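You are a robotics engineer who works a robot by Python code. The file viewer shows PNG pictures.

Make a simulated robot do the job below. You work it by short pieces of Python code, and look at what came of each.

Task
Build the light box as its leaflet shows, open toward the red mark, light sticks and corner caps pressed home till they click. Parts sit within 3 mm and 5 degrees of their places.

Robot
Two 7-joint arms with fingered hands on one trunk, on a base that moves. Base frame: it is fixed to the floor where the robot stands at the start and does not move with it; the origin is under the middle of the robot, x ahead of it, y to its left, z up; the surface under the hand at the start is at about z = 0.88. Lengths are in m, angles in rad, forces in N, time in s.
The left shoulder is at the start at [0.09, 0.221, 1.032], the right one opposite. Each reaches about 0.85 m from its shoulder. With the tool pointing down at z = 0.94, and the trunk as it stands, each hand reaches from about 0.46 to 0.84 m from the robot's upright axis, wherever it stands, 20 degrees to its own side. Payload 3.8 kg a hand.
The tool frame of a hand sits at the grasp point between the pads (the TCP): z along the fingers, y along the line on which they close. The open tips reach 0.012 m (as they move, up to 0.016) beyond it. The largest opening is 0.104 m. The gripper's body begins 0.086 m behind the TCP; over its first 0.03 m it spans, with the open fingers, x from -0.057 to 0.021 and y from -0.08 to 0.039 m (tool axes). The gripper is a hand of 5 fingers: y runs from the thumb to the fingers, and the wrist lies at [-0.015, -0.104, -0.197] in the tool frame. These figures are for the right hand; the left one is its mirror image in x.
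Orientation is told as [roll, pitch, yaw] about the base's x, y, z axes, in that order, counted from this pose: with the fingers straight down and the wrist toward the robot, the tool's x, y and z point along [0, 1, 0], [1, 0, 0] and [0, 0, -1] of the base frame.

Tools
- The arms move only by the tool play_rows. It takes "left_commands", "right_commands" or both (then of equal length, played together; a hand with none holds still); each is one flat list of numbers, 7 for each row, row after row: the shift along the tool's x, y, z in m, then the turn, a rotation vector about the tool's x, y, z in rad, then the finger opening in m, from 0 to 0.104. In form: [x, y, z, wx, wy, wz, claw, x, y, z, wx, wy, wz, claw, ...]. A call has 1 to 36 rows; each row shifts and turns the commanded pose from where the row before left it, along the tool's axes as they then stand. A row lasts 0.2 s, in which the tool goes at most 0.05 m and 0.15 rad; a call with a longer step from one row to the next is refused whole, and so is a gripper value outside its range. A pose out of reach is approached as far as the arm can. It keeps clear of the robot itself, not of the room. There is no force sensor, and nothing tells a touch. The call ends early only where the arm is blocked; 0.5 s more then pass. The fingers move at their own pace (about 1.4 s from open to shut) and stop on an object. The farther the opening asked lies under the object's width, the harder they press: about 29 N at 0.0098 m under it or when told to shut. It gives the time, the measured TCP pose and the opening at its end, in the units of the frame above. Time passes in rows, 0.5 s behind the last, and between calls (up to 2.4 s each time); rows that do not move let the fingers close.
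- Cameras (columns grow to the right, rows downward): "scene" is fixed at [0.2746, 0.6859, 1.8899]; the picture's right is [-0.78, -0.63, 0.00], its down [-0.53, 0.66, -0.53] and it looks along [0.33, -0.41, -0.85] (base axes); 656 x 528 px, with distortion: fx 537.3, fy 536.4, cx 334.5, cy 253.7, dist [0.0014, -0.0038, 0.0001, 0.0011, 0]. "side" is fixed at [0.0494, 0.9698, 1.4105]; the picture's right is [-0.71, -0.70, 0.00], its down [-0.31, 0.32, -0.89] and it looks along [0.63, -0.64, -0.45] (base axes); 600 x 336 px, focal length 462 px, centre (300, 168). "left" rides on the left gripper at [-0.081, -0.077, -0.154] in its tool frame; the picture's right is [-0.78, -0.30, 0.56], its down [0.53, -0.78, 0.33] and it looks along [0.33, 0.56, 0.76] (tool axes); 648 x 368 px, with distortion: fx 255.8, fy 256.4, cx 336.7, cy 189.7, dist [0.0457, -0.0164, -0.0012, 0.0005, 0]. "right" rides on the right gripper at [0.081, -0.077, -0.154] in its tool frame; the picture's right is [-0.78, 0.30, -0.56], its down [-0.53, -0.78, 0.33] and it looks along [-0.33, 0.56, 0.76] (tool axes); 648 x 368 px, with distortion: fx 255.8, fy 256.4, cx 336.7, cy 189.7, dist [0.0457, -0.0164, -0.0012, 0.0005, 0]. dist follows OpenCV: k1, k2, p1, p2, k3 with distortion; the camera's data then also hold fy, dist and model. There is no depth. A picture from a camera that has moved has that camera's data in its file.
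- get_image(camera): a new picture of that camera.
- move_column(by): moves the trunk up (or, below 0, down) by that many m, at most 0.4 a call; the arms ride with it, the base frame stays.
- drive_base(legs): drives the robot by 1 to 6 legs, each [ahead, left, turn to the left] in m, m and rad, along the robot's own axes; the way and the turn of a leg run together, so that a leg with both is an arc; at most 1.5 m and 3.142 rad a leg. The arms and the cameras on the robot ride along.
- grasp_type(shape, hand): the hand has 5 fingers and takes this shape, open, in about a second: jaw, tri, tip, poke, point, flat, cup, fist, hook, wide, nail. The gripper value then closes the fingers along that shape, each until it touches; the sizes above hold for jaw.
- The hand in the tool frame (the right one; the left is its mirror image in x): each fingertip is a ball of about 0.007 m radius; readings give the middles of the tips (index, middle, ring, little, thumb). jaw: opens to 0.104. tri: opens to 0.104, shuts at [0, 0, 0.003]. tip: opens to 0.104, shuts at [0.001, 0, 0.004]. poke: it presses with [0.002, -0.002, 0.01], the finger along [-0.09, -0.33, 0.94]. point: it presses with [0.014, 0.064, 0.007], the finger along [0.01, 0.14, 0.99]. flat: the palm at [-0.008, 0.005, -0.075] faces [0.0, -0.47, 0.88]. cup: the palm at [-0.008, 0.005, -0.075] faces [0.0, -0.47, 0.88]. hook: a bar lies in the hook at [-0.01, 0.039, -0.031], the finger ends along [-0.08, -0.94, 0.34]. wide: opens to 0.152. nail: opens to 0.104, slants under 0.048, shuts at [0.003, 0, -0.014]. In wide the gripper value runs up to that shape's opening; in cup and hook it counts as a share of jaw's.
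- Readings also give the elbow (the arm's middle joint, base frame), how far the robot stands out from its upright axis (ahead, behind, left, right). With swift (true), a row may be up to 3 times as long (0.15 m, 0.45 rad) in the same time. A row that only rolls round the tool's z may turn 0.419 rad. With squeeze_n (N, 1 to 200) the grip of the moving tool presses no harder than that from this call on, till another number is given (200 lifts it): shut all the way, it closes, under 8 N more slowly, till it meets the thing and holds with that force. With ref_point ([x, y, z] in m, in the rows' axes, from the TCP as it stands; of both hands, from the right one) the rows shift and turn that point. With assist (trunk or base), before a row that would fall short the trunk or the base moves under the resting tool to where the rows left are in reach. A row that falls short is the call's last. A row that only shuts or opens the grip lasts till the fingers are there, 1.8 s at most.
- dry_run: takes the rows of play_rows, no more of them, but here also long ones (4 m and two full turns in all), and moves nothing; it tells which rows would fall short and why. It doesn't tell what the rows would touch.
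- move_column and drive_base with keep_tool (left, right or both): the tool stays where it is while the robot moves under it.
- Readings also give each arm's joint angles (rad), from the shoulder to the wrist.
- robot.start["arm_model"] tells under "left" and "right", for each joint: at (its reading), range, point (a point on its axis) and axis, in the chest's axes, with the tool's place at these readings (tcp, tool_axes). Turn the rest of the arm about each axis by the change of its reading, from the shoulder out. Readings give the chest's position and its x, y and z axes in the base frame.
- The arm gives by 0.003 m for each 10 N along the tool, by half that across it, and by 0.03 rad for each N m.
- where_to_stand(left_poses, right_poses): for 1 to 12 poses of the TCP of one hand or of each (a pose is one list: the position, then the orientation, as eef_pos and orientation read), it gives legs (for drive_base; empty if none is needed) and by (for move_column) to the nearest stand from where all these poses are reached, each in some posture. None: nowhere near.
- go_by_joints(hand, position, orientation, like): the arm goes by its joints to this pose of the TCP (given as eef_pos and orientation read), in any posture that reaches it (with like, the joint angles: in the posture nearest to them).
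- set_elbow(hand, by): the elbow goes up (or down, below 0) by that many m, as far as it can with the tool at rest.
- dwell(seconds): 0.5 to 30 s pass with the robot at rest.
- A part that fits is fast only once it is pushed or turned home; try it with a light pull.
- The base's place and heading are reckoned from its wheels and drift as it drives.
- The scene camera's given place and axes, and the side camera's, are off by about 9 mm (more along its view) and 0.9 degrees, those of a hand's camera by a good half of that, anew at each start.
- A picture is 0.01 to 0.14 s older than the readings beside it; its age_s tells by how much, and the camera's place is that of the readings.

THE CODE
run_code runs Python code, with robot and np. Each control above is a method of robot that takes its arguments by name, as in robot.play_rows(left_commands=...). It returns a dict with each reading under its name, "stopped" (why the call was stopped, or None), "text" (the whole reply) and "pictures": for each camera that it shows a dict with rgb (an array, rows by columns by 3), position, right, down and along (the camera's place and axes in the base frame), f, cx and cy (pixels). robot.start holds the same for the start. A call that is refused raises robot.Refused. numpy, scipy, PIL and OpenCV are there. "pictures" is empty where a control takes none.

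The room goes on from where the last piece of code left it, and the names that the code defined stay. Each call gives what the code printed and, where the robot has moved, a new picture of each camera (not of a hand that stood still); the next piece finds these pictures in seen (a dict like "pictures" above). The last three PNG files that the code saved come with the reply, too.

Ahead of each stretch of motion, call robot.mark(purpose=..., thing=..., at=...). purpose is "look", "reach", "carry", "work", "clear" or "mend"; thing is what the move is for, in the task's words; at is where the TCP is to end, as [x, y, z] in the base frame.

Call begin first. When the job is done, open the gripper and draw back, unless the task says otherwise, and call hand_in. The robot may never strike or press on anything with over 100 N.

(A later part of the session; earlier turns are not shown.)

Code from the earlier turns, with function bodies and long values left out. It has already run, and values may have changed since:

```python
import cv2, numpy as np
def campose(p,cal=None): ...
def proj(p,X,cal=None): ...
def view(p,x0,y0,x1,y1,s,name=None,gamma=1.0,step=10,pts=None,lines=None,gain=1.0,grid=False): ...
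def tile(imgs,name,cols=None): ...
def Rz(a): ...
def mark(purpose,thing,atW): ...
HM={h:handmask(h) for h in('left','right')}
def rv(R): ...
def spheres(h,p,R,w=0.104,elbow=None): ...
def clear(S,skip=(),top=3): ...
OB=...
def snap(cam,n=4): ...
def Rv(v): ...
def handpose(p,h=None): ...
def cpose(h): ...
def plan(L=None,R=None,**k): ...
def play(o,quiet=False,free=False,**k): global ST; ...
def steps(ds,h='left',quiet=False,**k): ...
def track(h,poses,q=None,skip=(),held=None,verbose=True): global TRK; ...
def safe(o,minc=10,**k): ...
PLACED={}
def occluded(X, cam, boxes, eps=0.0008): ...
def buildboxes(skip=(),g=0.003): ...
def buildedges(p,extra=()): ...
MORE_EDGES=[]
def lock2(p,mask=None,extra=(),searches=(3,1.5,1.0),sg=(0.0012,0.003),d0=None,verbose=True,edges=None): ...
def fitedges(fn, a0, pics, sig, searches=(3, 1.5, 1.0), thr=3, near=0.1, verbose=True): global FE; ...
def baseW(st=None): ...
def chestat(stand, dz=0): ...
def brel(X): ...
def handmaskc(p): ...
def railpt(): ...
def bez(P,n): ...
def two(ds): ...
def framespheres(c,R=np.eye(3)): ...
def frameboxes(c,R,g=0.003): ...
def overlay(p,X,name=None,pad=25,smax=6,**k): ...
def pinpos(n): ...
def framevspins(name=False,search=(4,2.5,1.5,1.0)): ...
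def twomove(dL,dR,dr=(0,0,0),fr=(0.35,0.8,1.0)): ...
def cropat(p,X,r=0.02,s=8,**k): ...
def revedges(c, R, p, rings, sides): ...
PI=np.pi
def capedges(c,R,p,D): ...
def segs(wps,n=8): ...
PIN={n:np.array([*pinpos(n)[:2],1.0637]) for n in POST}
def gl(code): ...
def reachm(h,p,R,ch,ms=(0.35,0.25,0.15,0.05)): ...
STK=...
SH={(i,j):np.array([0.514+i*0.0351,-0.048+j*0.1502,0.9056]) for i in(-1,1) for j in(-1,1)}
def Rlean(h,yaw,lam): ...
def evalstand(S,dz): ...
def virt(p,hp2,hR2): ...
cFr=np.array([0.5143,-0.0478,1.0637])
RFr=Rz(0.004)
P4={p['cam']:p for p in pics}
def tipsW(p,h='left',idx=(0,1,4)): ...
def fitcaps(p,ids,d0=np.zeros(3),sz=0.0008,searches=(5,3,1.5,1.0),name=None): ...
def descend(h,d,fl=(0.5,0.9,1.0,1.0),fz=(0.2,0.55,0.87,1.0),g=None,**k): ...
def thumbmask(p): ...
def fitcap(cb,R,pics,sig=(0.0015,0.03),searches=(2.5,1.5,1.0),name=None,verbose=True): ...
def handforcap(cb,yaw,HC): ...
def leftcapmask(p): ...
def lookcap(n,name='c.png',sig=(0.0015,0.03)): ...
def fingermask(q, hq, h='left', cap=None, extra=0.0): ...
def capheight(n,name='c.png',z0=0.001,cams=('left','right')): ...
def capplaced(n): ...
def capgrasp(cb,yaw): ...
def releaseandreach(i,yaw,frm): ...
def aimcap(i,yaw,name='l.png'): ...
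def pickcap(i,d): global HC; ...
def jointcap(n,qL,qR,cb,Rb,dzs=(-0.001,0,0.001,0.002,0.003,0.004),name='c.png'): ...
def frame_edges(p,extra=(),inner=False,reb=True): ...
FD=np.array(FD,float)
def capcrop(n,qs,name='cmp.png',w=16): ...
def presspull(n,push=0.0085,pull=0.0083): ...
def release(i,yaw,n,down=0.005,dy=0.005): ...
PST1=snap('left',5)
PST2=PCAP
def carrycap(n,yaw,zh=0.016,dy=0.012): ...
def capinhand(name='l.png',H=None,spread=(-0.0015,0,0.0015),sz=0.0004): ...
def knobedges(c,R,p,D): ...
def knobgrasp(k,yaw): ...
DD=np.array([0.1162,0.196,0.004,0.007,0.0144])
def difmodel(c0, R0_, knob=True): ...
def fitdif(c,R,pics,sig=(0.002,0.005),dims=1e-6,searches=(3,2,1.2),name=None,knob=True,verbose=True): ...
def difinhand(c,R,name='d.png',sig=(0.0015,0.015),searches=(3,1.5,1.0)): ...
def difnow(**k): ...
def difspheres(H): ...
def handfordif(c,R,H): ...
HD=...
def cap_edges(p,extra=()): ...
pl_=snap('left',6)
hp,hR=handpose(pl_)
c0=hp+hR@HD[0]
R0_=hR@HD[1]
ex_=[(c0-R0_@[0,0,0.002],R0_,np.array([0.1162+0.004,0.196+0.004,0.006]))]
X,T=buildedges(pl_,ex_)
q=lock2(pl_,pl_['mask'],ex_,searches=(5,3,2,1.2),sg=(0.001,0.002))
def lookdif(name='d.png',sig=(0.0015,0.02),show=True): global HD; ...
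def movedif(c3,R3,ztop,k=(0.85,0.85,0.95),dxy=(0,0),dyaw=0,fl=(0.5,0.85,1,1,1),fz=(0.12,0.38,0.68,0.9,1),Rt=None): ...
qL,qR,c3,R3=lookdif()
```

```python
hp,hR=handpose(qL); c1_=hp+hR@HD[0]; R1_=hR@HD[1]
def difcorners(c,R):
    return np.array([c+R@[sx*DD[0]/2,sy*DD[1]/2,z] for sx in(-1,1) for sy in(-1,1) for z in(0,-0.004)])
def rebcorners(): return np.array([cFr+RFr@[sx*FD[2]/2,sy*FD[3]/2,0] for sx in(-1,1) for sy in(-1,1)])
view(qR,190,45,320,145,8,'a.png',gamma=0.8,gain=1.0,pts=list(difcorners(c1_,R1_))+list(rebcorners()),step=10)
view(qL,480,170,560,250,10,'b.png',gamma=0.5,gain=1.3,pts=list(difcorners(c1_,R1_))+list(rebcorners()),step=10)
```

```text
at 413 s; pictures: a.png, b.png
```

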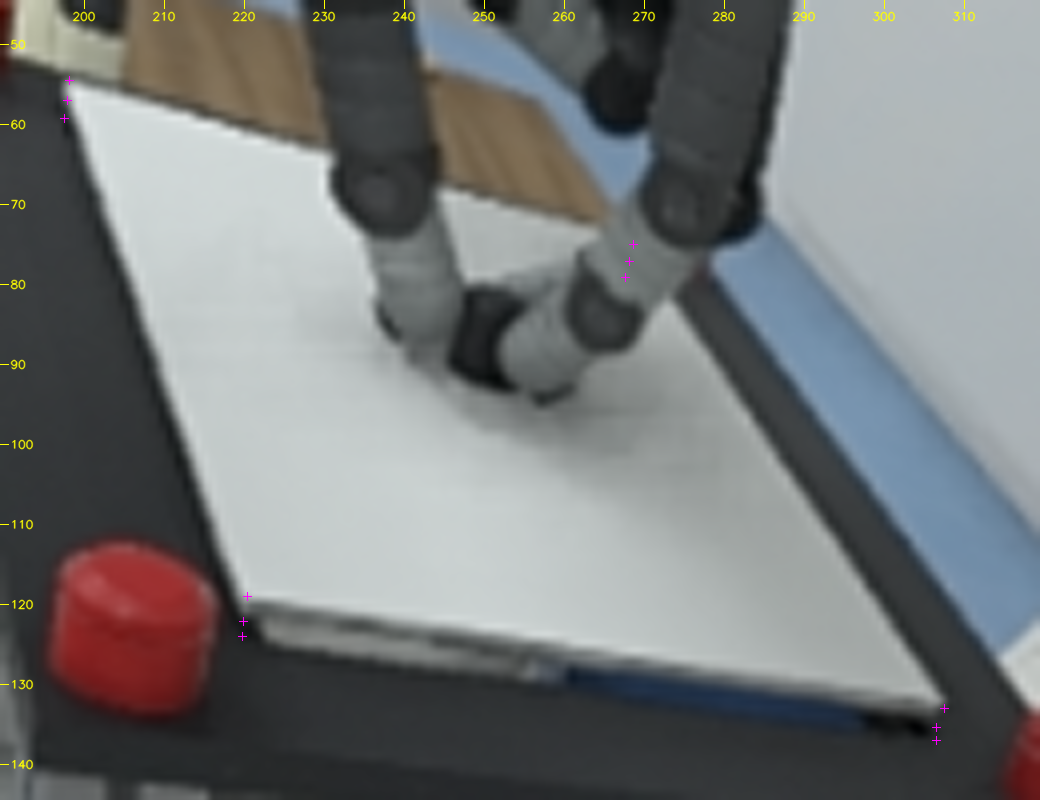

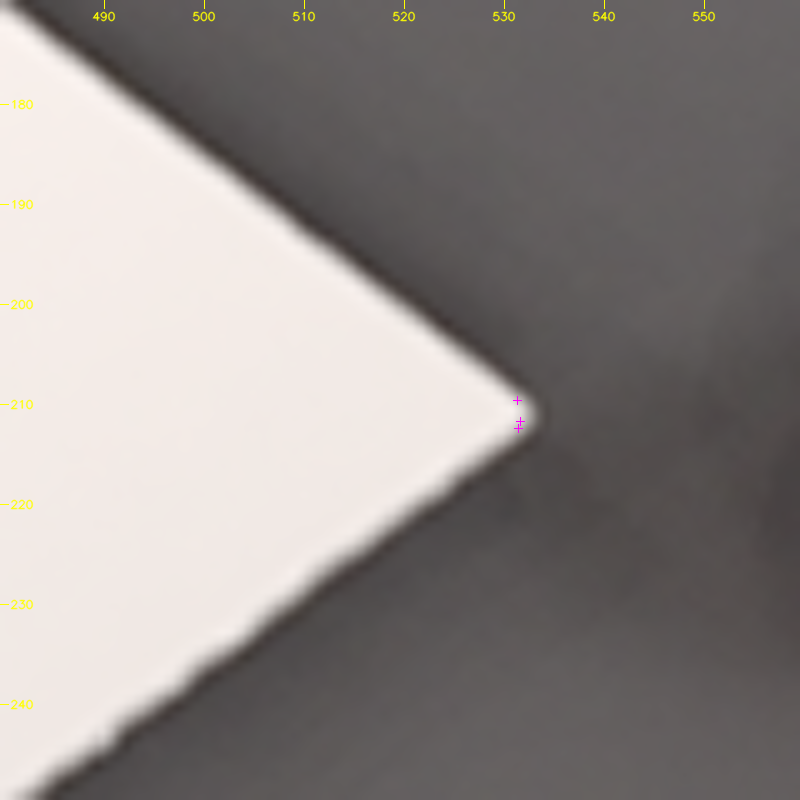

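```python
cE=c1_+np.array([-0.0001,0.0002,0.0002]); RE=Rv(np.radians([-0.3,0.25,-0.05]))@R1_
r=movedif(cE,RE,0.005,k=(0.7,0.7,0.9),fl=(0.7,1,1),fz=(0.3,0.7,1))
qL,qR,c3,R3=lookdif(show=False)
hp,hR=handpose(qL); c1_=hp+hR@HD[0]; R1_=hR@HD[1]
view(qR,190,45,320,145,8,'a.png',gamma=0.8,gain=1.0,pts=list(difcorners(c1_,R1_))+list(rebcorners()),step=10)
```

```text
move [ 0.58  0.39 -2.54] [-0.08 -0.02  0.16]
left miss mm [-1.9 -2.3 -1.5] deg [ 0.18  0.24 -0.15] w 6.1 q [ 1.77  0.2  -1.46  1.74  1.03 -1.54  1.3 ] t 414.2
left lock n 73 / 144 med 0.15 d [-1.6 -2.8  0.6  1.3  0.3 -0.6]
right lock n 260 / 301 med 0.16 d [-0.7 -0.8 -0.9  0.6 -2.6  0.1]
left only [-0.22, -0.68, 4.4] [0.57, 0.65, -0.15]
right only [0.57, -1.24, 3.99] [0.84, 0.78, -0.01] 57 0.08
fit [ 514.3  -48.6 1067.9    4.3   -2.3   -0.1  116.2  196.     4.     7.    14.4] sd [0.1 0.1 0.1 1.3 1.8 1.  0.  0.  0.  0.  0. ] n [42, 57] med [0.08, 0.26]
joint [-0.01, -0.82, 4.17] [0.82, 0.52, -0.15]
turn in hand [ 0.88  0.07 -0.02] in tool [-1.3  2.4 14. ]
at 414 s; pictures: scene, left, side, a.png
```

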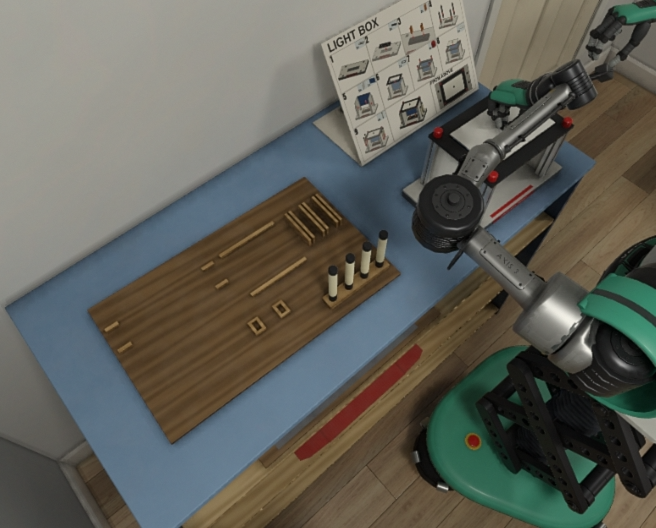

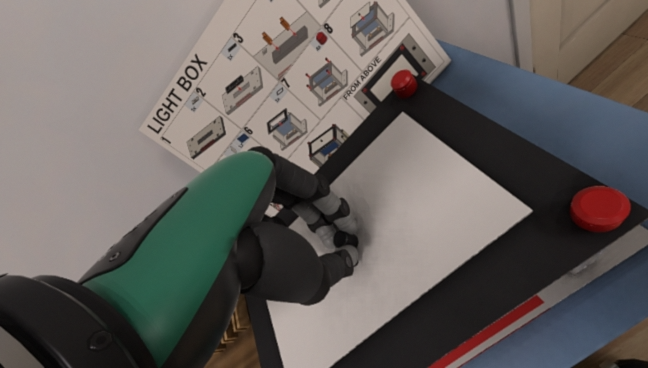

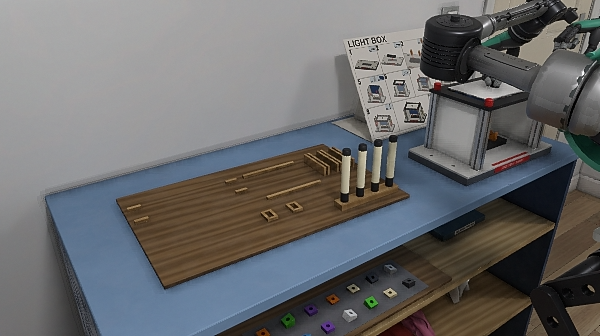

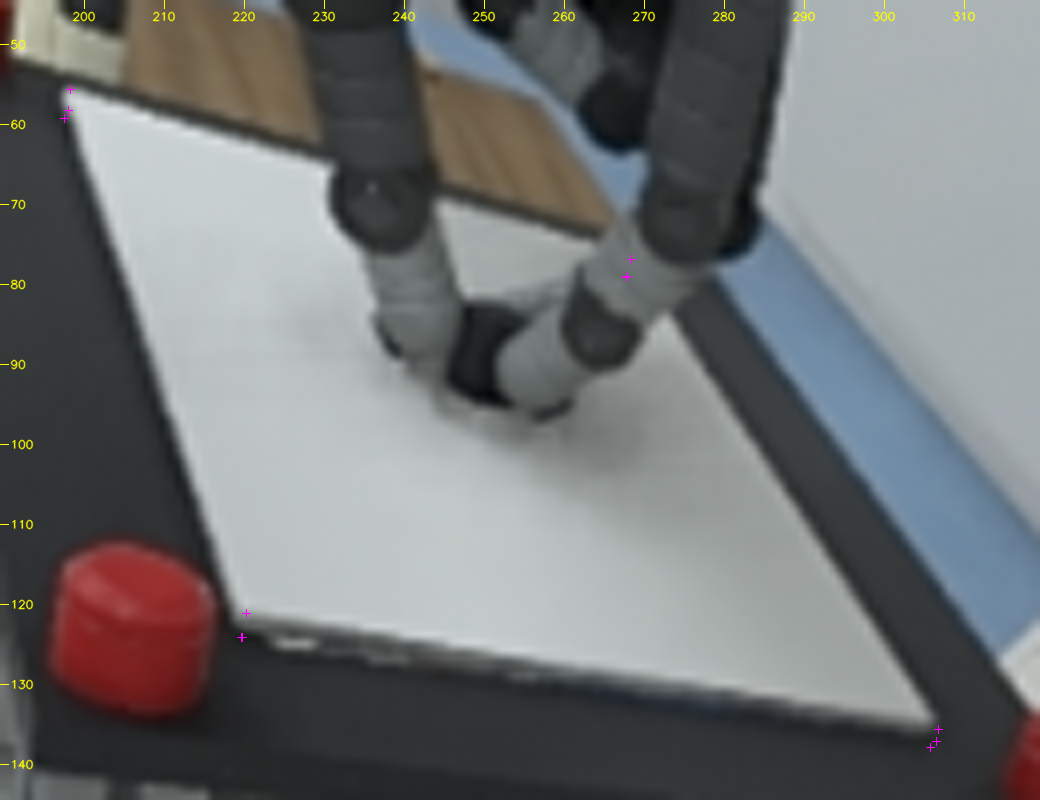

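```python
pc_,Rc_=cpose('left'); a_=Rc_@HD[0]; Rn=Rz(np.radians(0.12))
play({'left':[(pc_+a_-Rn@a_+[0.0005,0.0006,0.0],Rn@Rc_,0.0),(pc_+a_-Rn@a_+[0.0005,0.0006,-0.001],Rn@Rc_,0.0),(pc_+a_-Rn@a_+[0.0005,0.0006,-0.002],Rn@Rc_,0.0)]})
def difcheck():
    global qL,qR,c3,R3,c1_,R1_
    qL,qR,c3,R3=lookdif(show=False); hp,hR=handpose(qL); c1_=hp+hR@HD[0]; R1_=hR@HD[1]
    print('corner tops (NR,NL,FR,FL)',np.round((difcorners(c1_,R1_)[::2,2]-cFr[2])*1000,1),np.round((difcorners(c3,R3)[::2,2]-cFr[2])*1000,1))
    view(qR,190,45,320,145,8,'a.png',gamma=0.8,gain=1.0,pts=list(rebcorners()),step=10)
difcheck()
```

```text
left miss mm [-0.2 -1.2 -1.7] deg [ 0.07  0.03 -0.22] w 6.1 q [ 1.76  0.21 -1.46  1.74  1.02 -1.54  1.31] t 415.1
left lock n 82 / 159 med 0.20 d [-0.8 -2.1  0.   1.9 -0.2  2.6]
right lock n 269 / 301 med 0.18 d [-1.1 -1.2 -2.   2.1 -3.4 -0.1]
left only [0.93, 0.22, 1.63] [0.51, 0.49, 0.09]
right only [1.76, 0.23, 1.13] [0.58, 0.71, 0.1] 43 0.05
fit [ 515.3  -47.5 1065.6   -5.     7.6   -3.2  116.2  196.     4.     7.    14.4] sd [0.1 0.1 0.2 2.6 2.8 1.1 0.  0.  0.  0.  0. ] n [42, 43] med [0.05, 0.18]
joint [1.01, 0.33, 1.87] [0.23, 0.93, -0.1]
turn in hand [0.08 0.02 0.05] in tool [-1.3  2.4 14. ]
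corner tops (NR,NL,FR,FL) [1.3 3.  0.2 2. ] [2.4 3.2 0.5 1.3]
at 415 s; pictures: scene, side, a.png
```

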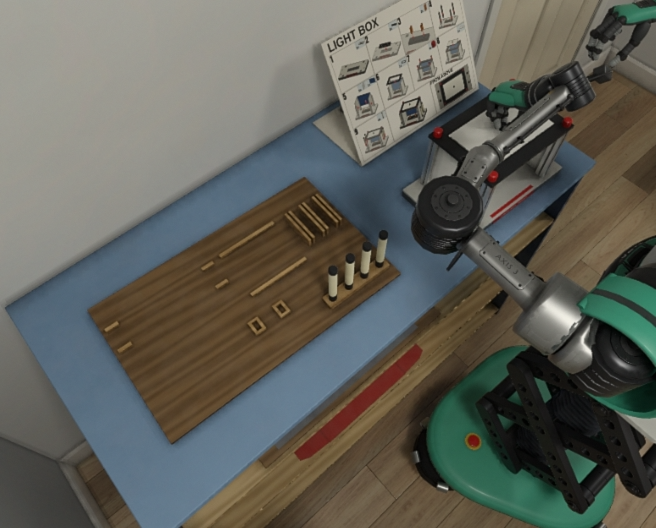

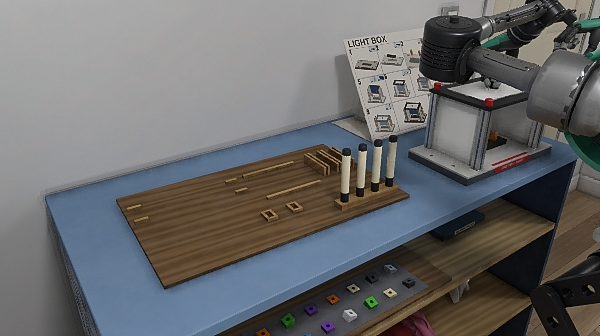

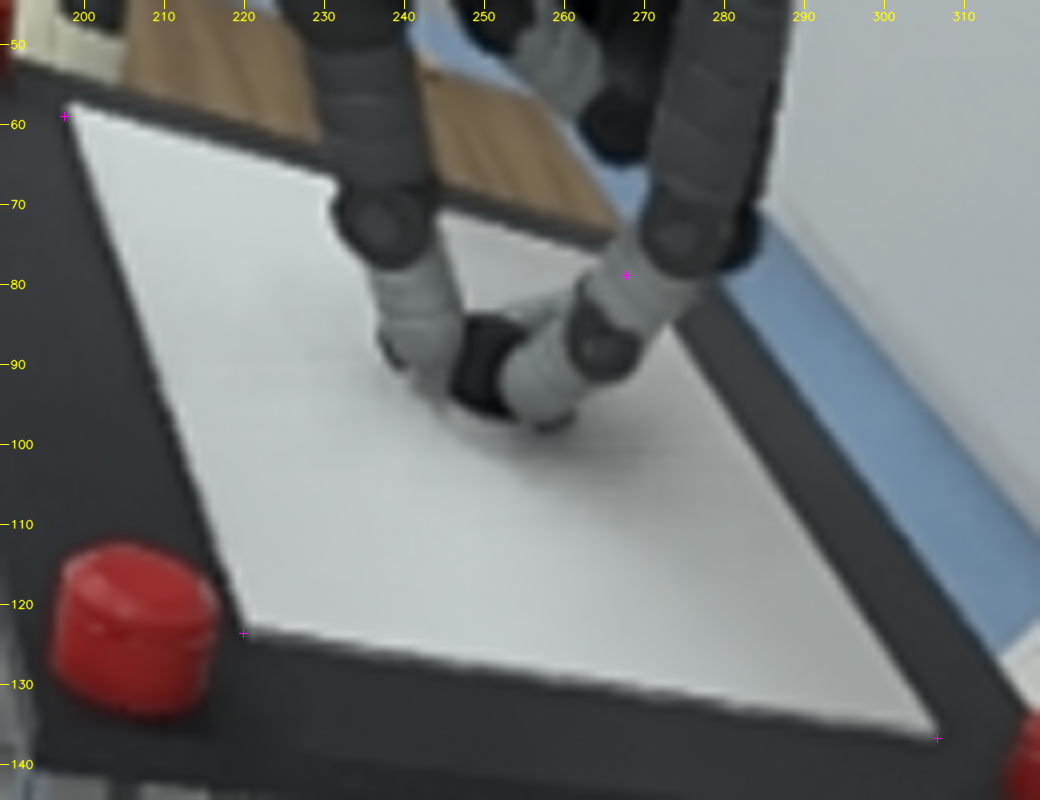

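```python
steps([(-0.0002,0,-0.0012),(0,0,-0.0011),(0,0,0)],'left')
difcheck()
```

```text
steps read [-0.4 -0.8 -1.3] off [-0.4 -2.1 -0.7] [ 0.07  0.03 -0.22] w 0.0062
left lock n 113 / 213 med 0.27 d [-1.2 -2.3  0.8  3.8 -0.9  0.1]
right lock n 267 / 301 med 0.15 d [-0.9 -1.3 -1.3  1.  -2.9 -0. ]
left only [0.86, 0.07, -0.3] [0.17, 0.7, -0.03]
right only [1.42, 1.01, -0.57] [-0.15, 0.89, -0.13] 53 0.11
fit [ 515.1  -47.6 1063.7   -5.7    6.2   -2.2  116.2  196.     4.     7.    14.4] sd [0.1 0.1 0.1 1.3 1.8 0.9 0.  0.  0.  0.  0. ] n [43, 53] med [0.06, 0.22]
joint [0.82, 0.21, -0.02] [-0.15, 1.06, -0.16]
turn in hand [ 0.07 -0.52  0.08] in tool [-1.3  2.6 13.9]
corner tops (NR,NL,FR,FL) [ 0.1  0.7 -1.3 -0.7] [ 1.3  0.8 -0.8 -1.4]
at 416 s; pictures: scene, side, a.png
```

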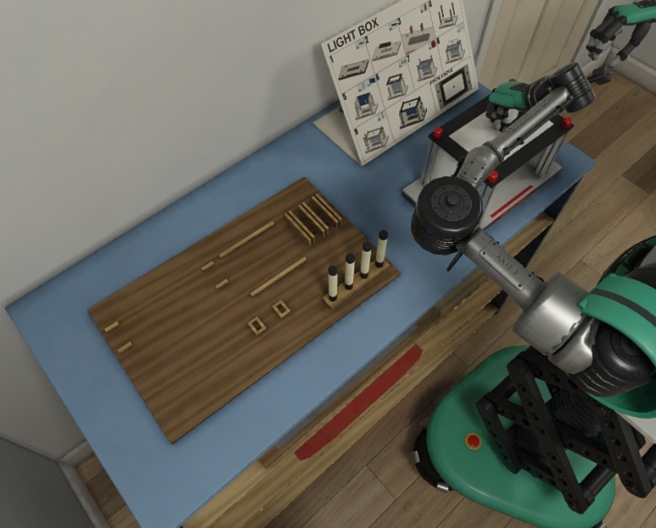

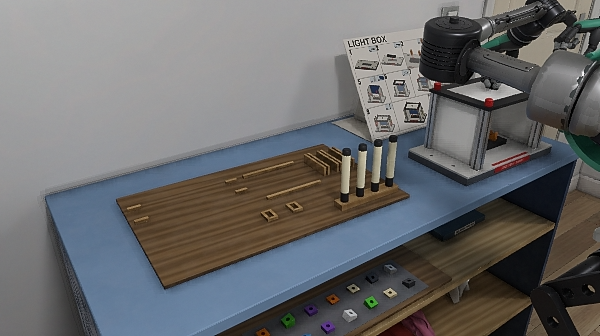

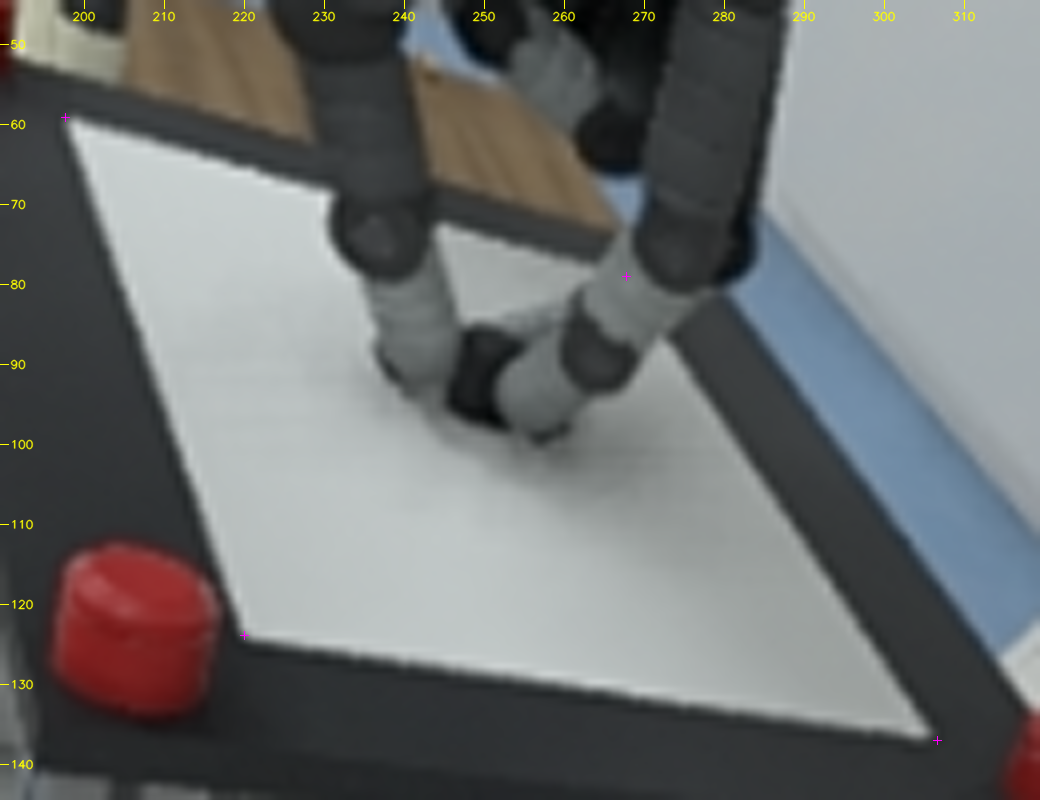

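```python
mark('clear','white diffuser',cpose('left')[0]+[0,0,0.05])
steps([(0,0,0.0005,0.02),(0,0,0.001,0.03)],'left')
difcheck()
PLACED['dif']=(cFr-[0,0,0.002],RFr,np.array([0.116,0.196,0.004])); OB['dif']=(0.455,0.573,-0.147,0.051,1.059,1.064); OB['knob']=(0.507,0.522,-0.056,-0.040,1.06,1.081)
view(PST1,270,0,648,240,3.4,'s1.png',gamma=0.6,gain=1.3,step=20)
view(PST2,220,0,648,240,3.0,'s2.png',gamma=0.6,gain=1.3,step=20)
```

```text
steps read [-0.3  0.8  1.5] off [-0.7 -1.3 -0.7] [ 0.07  0.03 -0.22] w 0.0318
left lock n 100 / 175 med 0.33 d [-1.3 -2.9 -0.9  1.2  0.4  1.7]
right lock n 271 / 301 med 0.15 d [-0.8 -0.9 -1.1  0.3 -2.8  0. ]
left only [0.8, -0.17, -0.48] [0.04, 0.8, -0.02]
right only [1.43, 0.88, -0.42] [-0.06, 0.95, -0.08] 55 0.15
fit [ 515.1  -47.8 1063.6   -4.3    4.7   -2.1  116.2  196.     4.     7.    14.4] sd [0.1 0.1 0.1 1.3 1.8 1.  0.  0.  0.  0.  0. ] n [42, 55] med [0.06, 0.34]
joint [0.76, -0.05, -0.13] [-0.2, 1.07, -0.14]
turn in hand [ 0.11 -0.08  0.03] in tool [-2.   3.1 15.5]
corner tops (NR,NL,FR,FL) [ 0.3  0.4 -1.4 -1.2] [ 1.3  0.6 -0.9 -1.6]
at 418 s; pictures: scene, left, side, a.png, s1.png, s2.png
```

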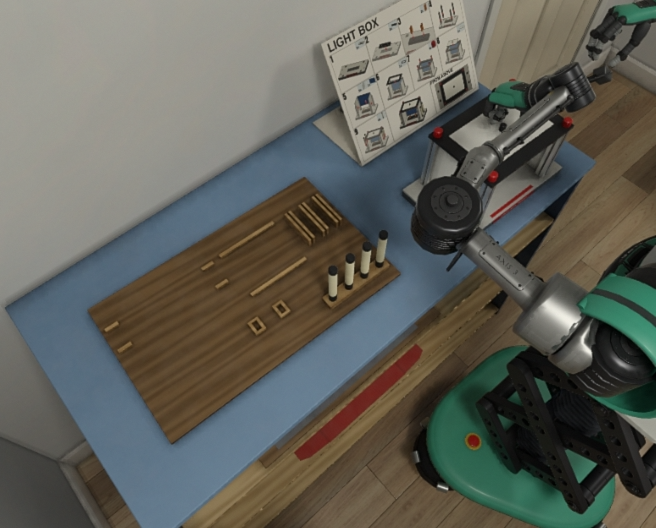

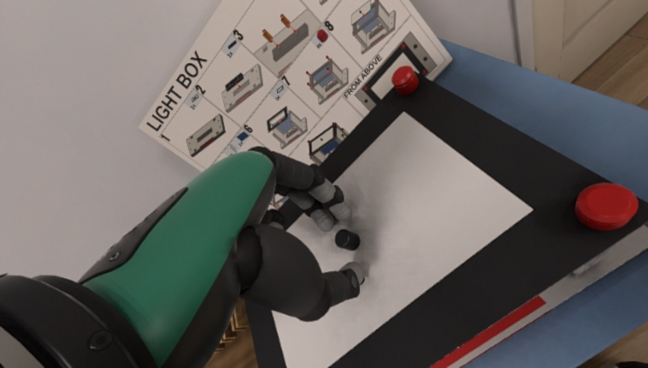

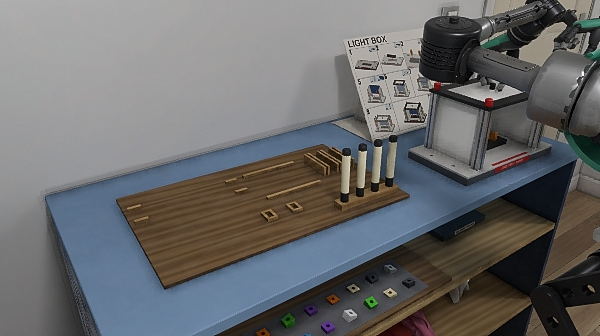

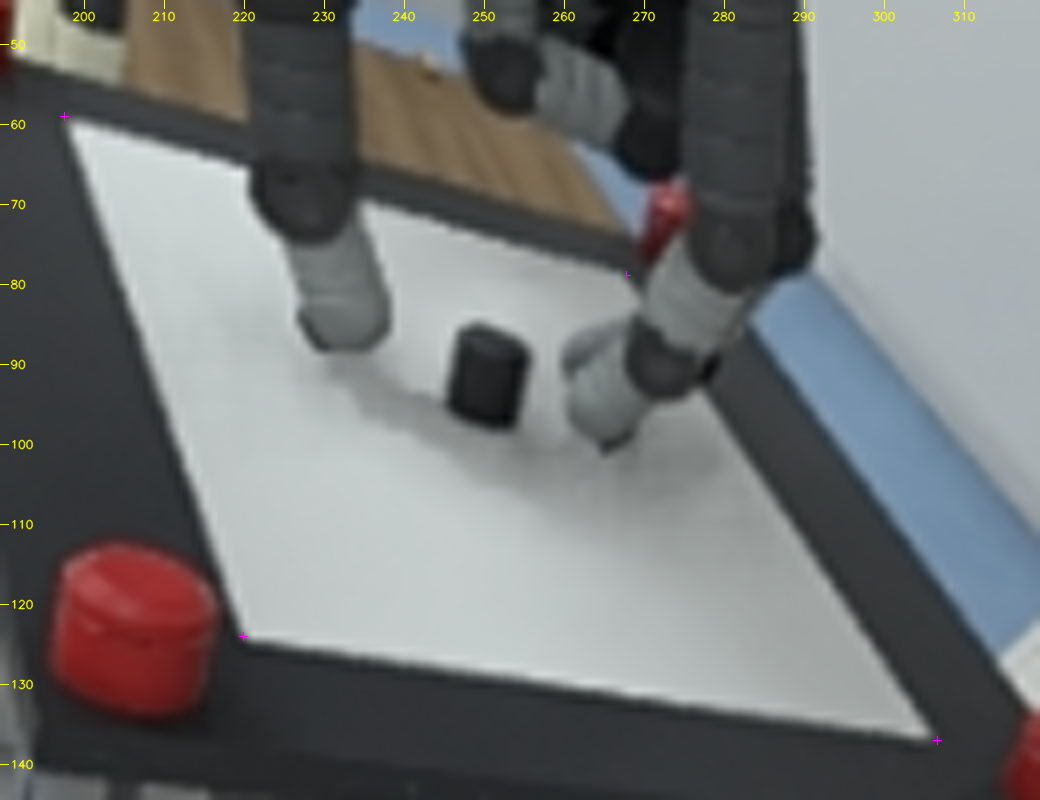

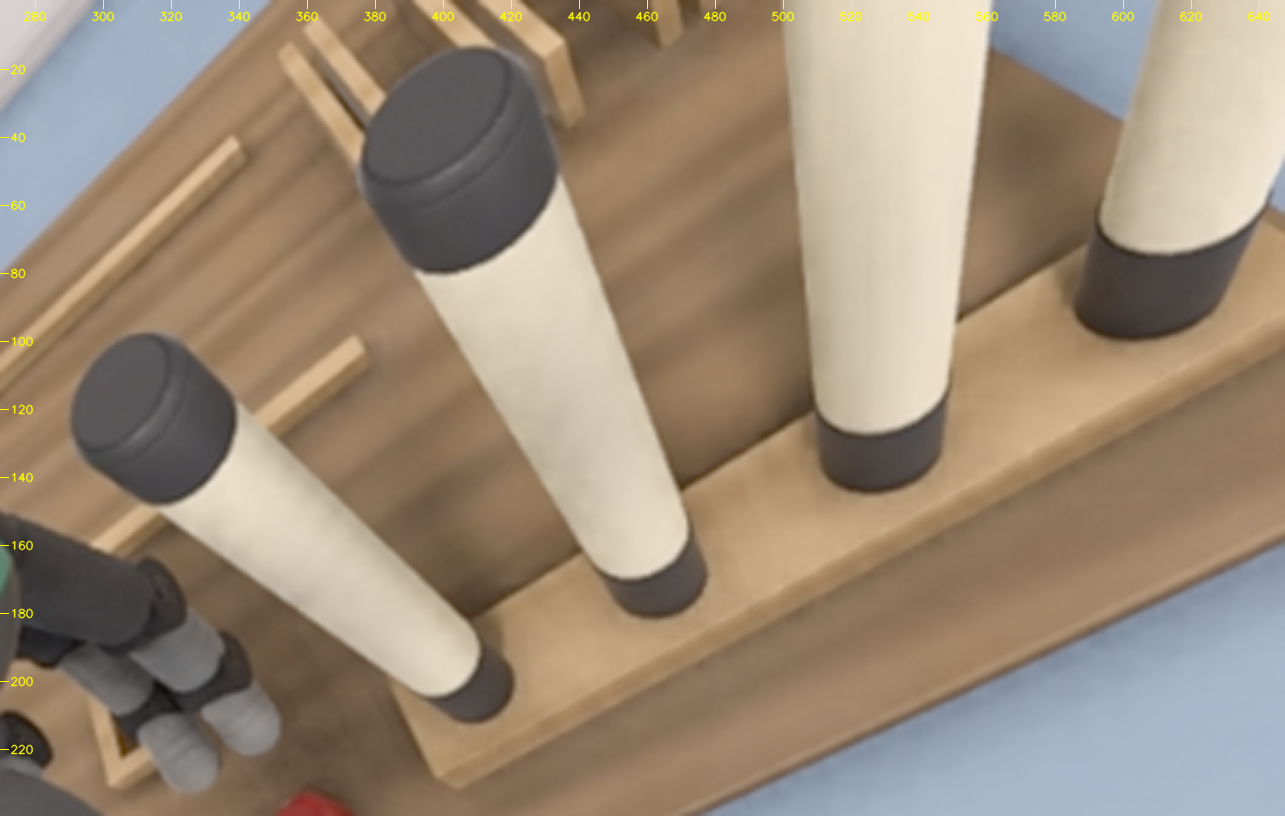

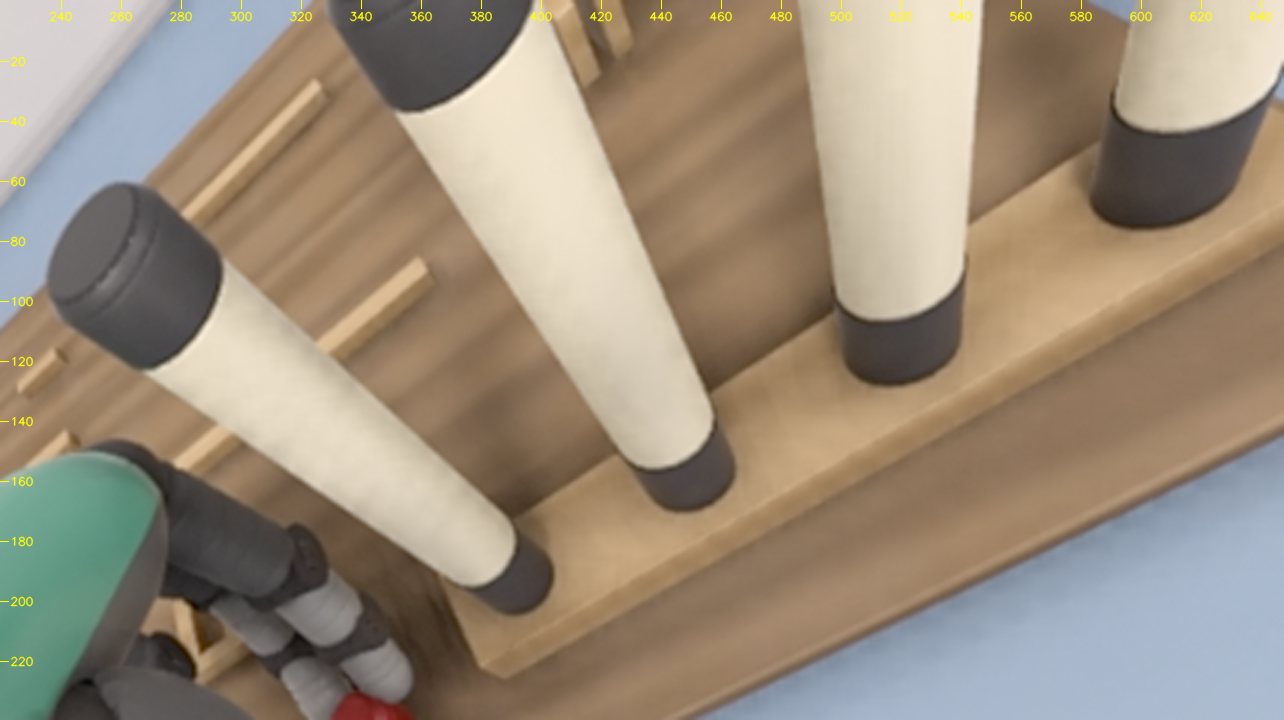

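```python
def stickedges(c,R,p,D,parts='all'):
    # c: centre of the shoulder face (lower end of the collar) ; D: r, collar h, cap start, shoulder of top
    r,hc,h1,h2=D[:4]; v=(campose(p)[1]-c)@R
    rings=[(r,0,-1.2,1.2,8),(r,hc,-1.2,1.2,8),(r,h1,-1.2,1.2,8)]
    if v[2]>h2+0.01: rings.append((r,h2,PI/2+0.1,1.5*PI-0.1,10))
    return revedges(c,R,p,rings,[(r,hc+0.004,h1-0.004,12),(r,0.002,hc-0.002,2),(r,h1+0.002,h2-0.002,2)])
def stickboxes(ids,D=None): return [(np.r_[STK[i][:2],0.963],np.eye(3),np.array([0.018,0.018,0.12])) for i in ids]
SD0=np.array([0.009,0.014,0.103,0.115]); zb0=0.9045
def fn(a,p):
    E=[stickedges(np.array([a[2*i],a[2*i+1],a[8]]),np.eye(3),p,a[9:13]) for i in range(4)]
    return np.vstack([e[0] for e in E]),np.vstack([e[1] for e in E])
a0=np.r_[np.concatenate([STK[i][:2] for i in (1,2,3,4)]),zb0,SD0]
ps=[dict(PST1),dict(PST2),dict(P4['left'])]
for p in ps: p['mask']=HM['left']|thumbmask(p) if p is not ps[2] else P4['left']['mask']
tile([view(ps[0],270,0,648,240,2.4,gamma=0.6,gain=1.3,step=20,pts=list(fn(a0,ps[0])[0])),view(ps[2],330,230,450,368,5,gamma=0.6,gain=1.3,step=20,pts=list(fn(a0,ps[2])[0]))],'s1.png')
```

```text
at 418 s; pictures: s1.png
```

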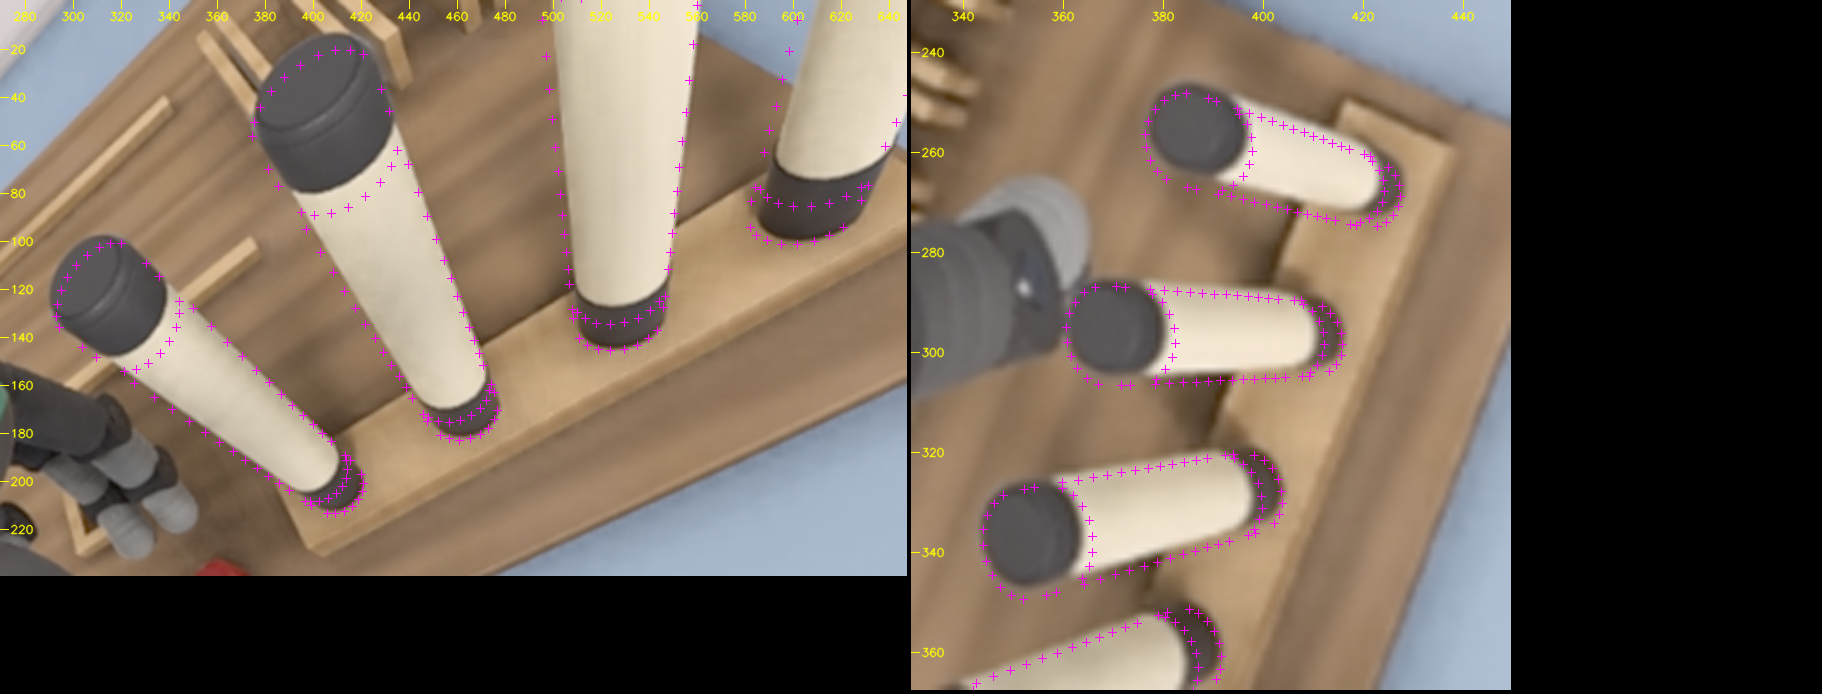

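```python
for k,p in enumerate(ps): p['k']=k
def fn(a,p):
    sh=a[21+3*p['k']:24+3*p['k']]
    E=[stickedges(np.array([a[2*i],a[2*i+1],a[8]])+sh,Rv(np.r_[a[13+2*i:15+2*i],0]),p,a[9:13]) for i in range(4)]
    return np.vstack([e[0] for e in E]),np.vstack([e[1] for e in E])
a0=np.r_[np.concatenate([STK[i][:2]-[0,0.001] for i in (1,2,3,4)]),0.9045,0.009,0.022,0.107,0.118,np.zeros(8+9)]
sg=[0.003]*8+[0.005,0.001,0.005,0.005,0.005]+[0.01]*8+[0.0008]*9
a=fitedges(fn,a0,ps,sg,searches=(5,3,2,1.2))
tile([view(ps[0],270,0,648,240,2.4,gamma=0.6,gain=1.3,step=20,pts=list(fn(a,ps[0])[0])),view(ps[2],330,230,450,368,5,gamma=0.6,gain=1.3,step=20,pts=list(fn(a,ps[2])[0]))],'s1.png')
```

```text
fit [496.1 422.7 495.8 380.7 495.5 338.8 495.3 296.7 902.1   8.5  23.4 108.5 120.1  -0.7  -1.1  -0.9  -1.   -0.4  -1.4  -2.   -2.4  -0.3   0.4   0.1   0.6  -0.
  -0.1  -0.1  -0.5  -0.1] sd [0.6 0.5 0.6 0.5 0.6 0.5 0.6 0.6 1.2 0.  0.2 0.6 0.7 1.6 3.1 1.1 3.  1.7 2.3 2.2 2.5 0.4 0.5 0.5 0.4 0.5 0.6 0.5 0.6 0.7] n [194, 168, 158] med [0.13, 0.14, 0.14]
at 418 s; pictures: s1.png
```

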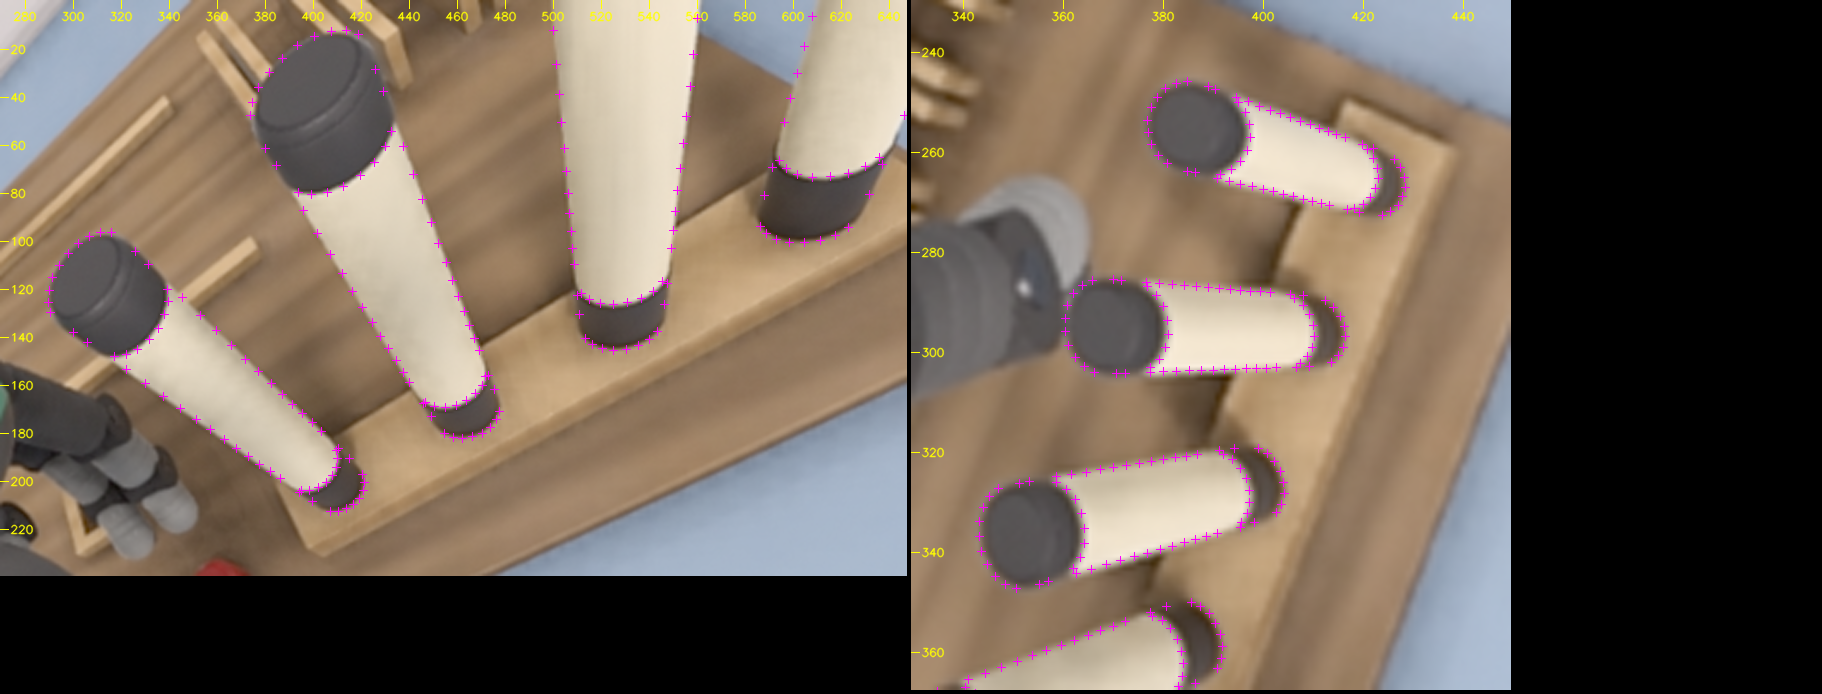

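```python
SD=np.array([0.0085,0.0234,0.1085,0.120]); ZB=0.9021
STK={i+1:np.array([a[2*i],a[2*i+1],ZB]) for i in range(4)}
for i in STK: c=STK[i]; OB['st%d'%i]=(c[0]-0.009,c[0]+0.009,c[1]-0.009,c[1]+0.009,0.89,1.023)
GH=0.106
def stickgrasp(h,c,yaw,lam,psi=0):
    R=Rz(np.radians(psi))@Rlean(h,yaw,lam); return c+[0,0,GH]-R@[0,0.0015,0.0035],R
def trispheres(h,p,R,w=0.012):
    S=spheres(h,p,R,w,p+R@[0,-0.3,-0.4])[:31]; S[[18,19,20,23,24,25],3]=-1; return S
for lam in(10,15,20):
    for yaw in(0,-6,-12):
        out=[]
        for i in(-1,1):
            pg,Rg=stickgrasp('left',SH[i,1],yaw,lam); cl=clear(trispheres('left',pg,Rg),('plate','table'),1)[0]; q=virt(qL,pg,Rg); cam=campose(q)[1]
            ring=np.array([SH[i,1]+[0.0085*np.cos(t),0.0085*np.sin(t),0] for t in np.linspace(0,2*PI,12)]); vis=1-occluded(ring,cam,buildboxes(g=0.0)).mean()
            uv=proj(q,np.array([SH[i,1]]))[0]; out.append((cl,round(vis,2),np.round(uv).tolist(),bool(HM['left'][int(uv[1]),int(uv[0])]),reachm('left',pg,Rg,chestat(baseW(),-0.05))))
        print(lam,yaw,out)
```

```text
10 0 [((9, 'fr3', 8), np.float64(0.0), [381.0, 265.0], False, 0.25), ((9, 'fr2', 8), np.float64(0.0), [381.0, 265.0], False, 0.35)]
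10 -6 [((6, 'fr3', 8), np.float64(0.0), [382.0, 267.0], False, 0.25), ((6, 'fr2', 8), np.float64(0.0), [382.0, 267.0], False, 0.35)]
10 -12 [((3, 'fr3', 8), np.float64(0.67), [383.0, 269.0], False, 0.25), ((3, 'fr2', 8), np.float64(0.58), [383.0, 269.0], False, 0.35)]
15 0 [((13, 'fr3', 8), np.float64(0.58), [374.0, 269.0], False, 0.25), ((13, 'fr2', 8), np.float64(0.58), [374.0, 269.0], False, 0.35)]
15 -6 [((10, 'fr3', 8), np.float64(1.0), [375.0, 271.0], False, 0.25), ((10, 'fr2', 8), np.float64(1.0), [375.0, 271.0], False, 0.35)]
15 -12 [((7, 'fr3', 8), np.float64(1.0), [376.0, 274.0], False, 0.25), ((7, 'fr2', 8), np.float64(1.0), [376.0, 274.0], False, 0.35)]
20 0 [((17, 'fr3', 8), np.float64(1.0), [366.0, 272.0], False, 0.15), ((15, 'pFL', 9), np.float64(1.0), [366.0, 272.0], False, 0.35)]
20 -6 [((14, 'fr3', 8), np.float64(1.0), [367.0, 275.0], False, 0.15), ((14, 'fr2', 8), np.float64(1.0), [367.0, 275.0], False, 0.35)]
20 -12 [((11, 'fr3', 8), np.float64(1.0), [369.0, 279.0], False, 0.15), ((11, 'fr2', 8), np.float64(1.0), [369.0, 279.0], False, 0.35)]
at 418 s; pictures: none, as the robot has not moved
```

```python
pg,Rg=stickgrasp('left',STK[1],-6,15); pc_,Rc_=cpose('left')
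o=plan(L=[(pc_+[0,0,0.045],Rc_,0.03),(pg+[0,-0.06,0.105],Rg,0.032),(pg+[0,0,0.075],Rg,0.032),(pg+[0,0,0.032],Rg,0.032)],blend=0.04)
ok=safe(o,8,skip=('knob','dif','st1'))
qe=track('left',o['left'],verbose=False)
p2,R2=stickgrasp('left',SH[1,1],-6,15); p3,R3_=stickgrasp('left',SH[-1,1],-6,15)
for pp in(p2,p3): track('left',segs([(pg+[0,0,0.032],Rg),(pg,Rg),(pg+[0,0,0.15],Rg),(pp+[0,0.03,0.15],Rg),(pp,Rg)],6),qe,skip=('st1',))
```

```text
left n 15 bad [] margin 0.32 end q [ 1.45  1.69 -1.3   2.01  1.71 -0.91  0.27] elbow [0.07 0.57 1.21] zmin 1.21 clear [(25, 'st2', 10, 14), (37, 'fr0', 30, 0), (40, 'st2', 10, 13)]
dry 15 rows: every row is in reach
left n 24 bad [] margin 0.48 end q [ 1.48  0.81 -1.38  2.02  0.97 -1.18  1.25] elbow [0.3  0.47 1.17] zmin 1.17 clear [(8, 'pFL', 10, 23), (12, 'fr2', 9, 22), (14, 'fr2', 10, 21)]
left n 24 bad [] margin 0.23 end q [ 1.47  0.91 -1.39  2.28  0.92 -1.26  1.41] elbow [0.28 0.49 1.17] zmin 1.17 clear [(10, 'fr3', 8, 23), (12, 'fr3', 9, 22), (14, 'fr3', 10, 21)]
at 418 s; pictures: scene, side
```

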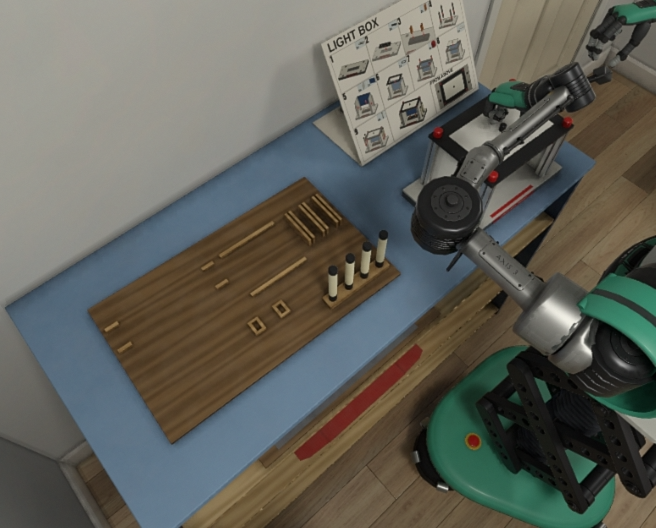

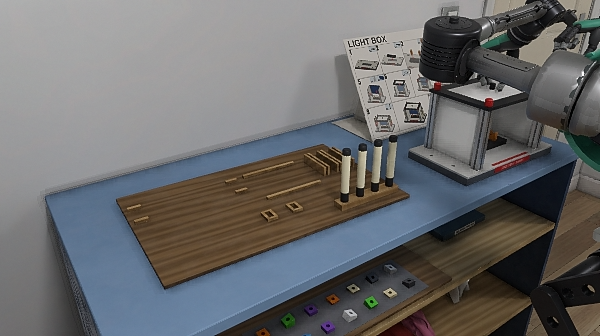

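```python
mark('reach','light stick',pg); r=play(o,free=True); print(r['stopped'])
RACK=[1,2,3,4]
def ownmask2(p):
    h=p['cam']; return HM[h]|thumbmask(p)|fingermask(p,p,h=h,extra=-0.0008)
def fitrack(p,d0=np.zeros(3),name='s.png',searches=(4,2.5,1.2),sz=0.0007):
    def fn(a,p):
        E=[stickedges(STK[i]+a[:3],np.eye(3),p,SD) for i in RACK]
        return np.vstack([e[0] for e in E]),np.vstack([e[1] for e in E])
    a=fitedges(fn,d0,[p],[0.003,0.003,sz],searches=searches)
    if name: overlay(p,fn(a,p)[0][FE['ob'][0][1]],name)
    return a
p=snap('left',6); p['mask']=ownmask2(p); dK=fitrack(p); hp,hR=handpose(p)
d=stickgrasp('left',STK[1]+dK,-6,15)[0]-hp; print(np.round(d*1000,1))
```

```text
left miss mm [ 1.5 -1.6 -0.3] deg [0.38 0.14 0.01] w 31.9 q [ 1.37  1.69 -1.22  2.    1.71 -0.91  0.28] t 421.9
None
fit [ 1.2  1.1 -0.7] sd [0.1 0.1 0.3] n [252] med [0.2]
[ -1.5   1.1 -32.8]
at 422 s; pictures: scene, left, side, s.png
```

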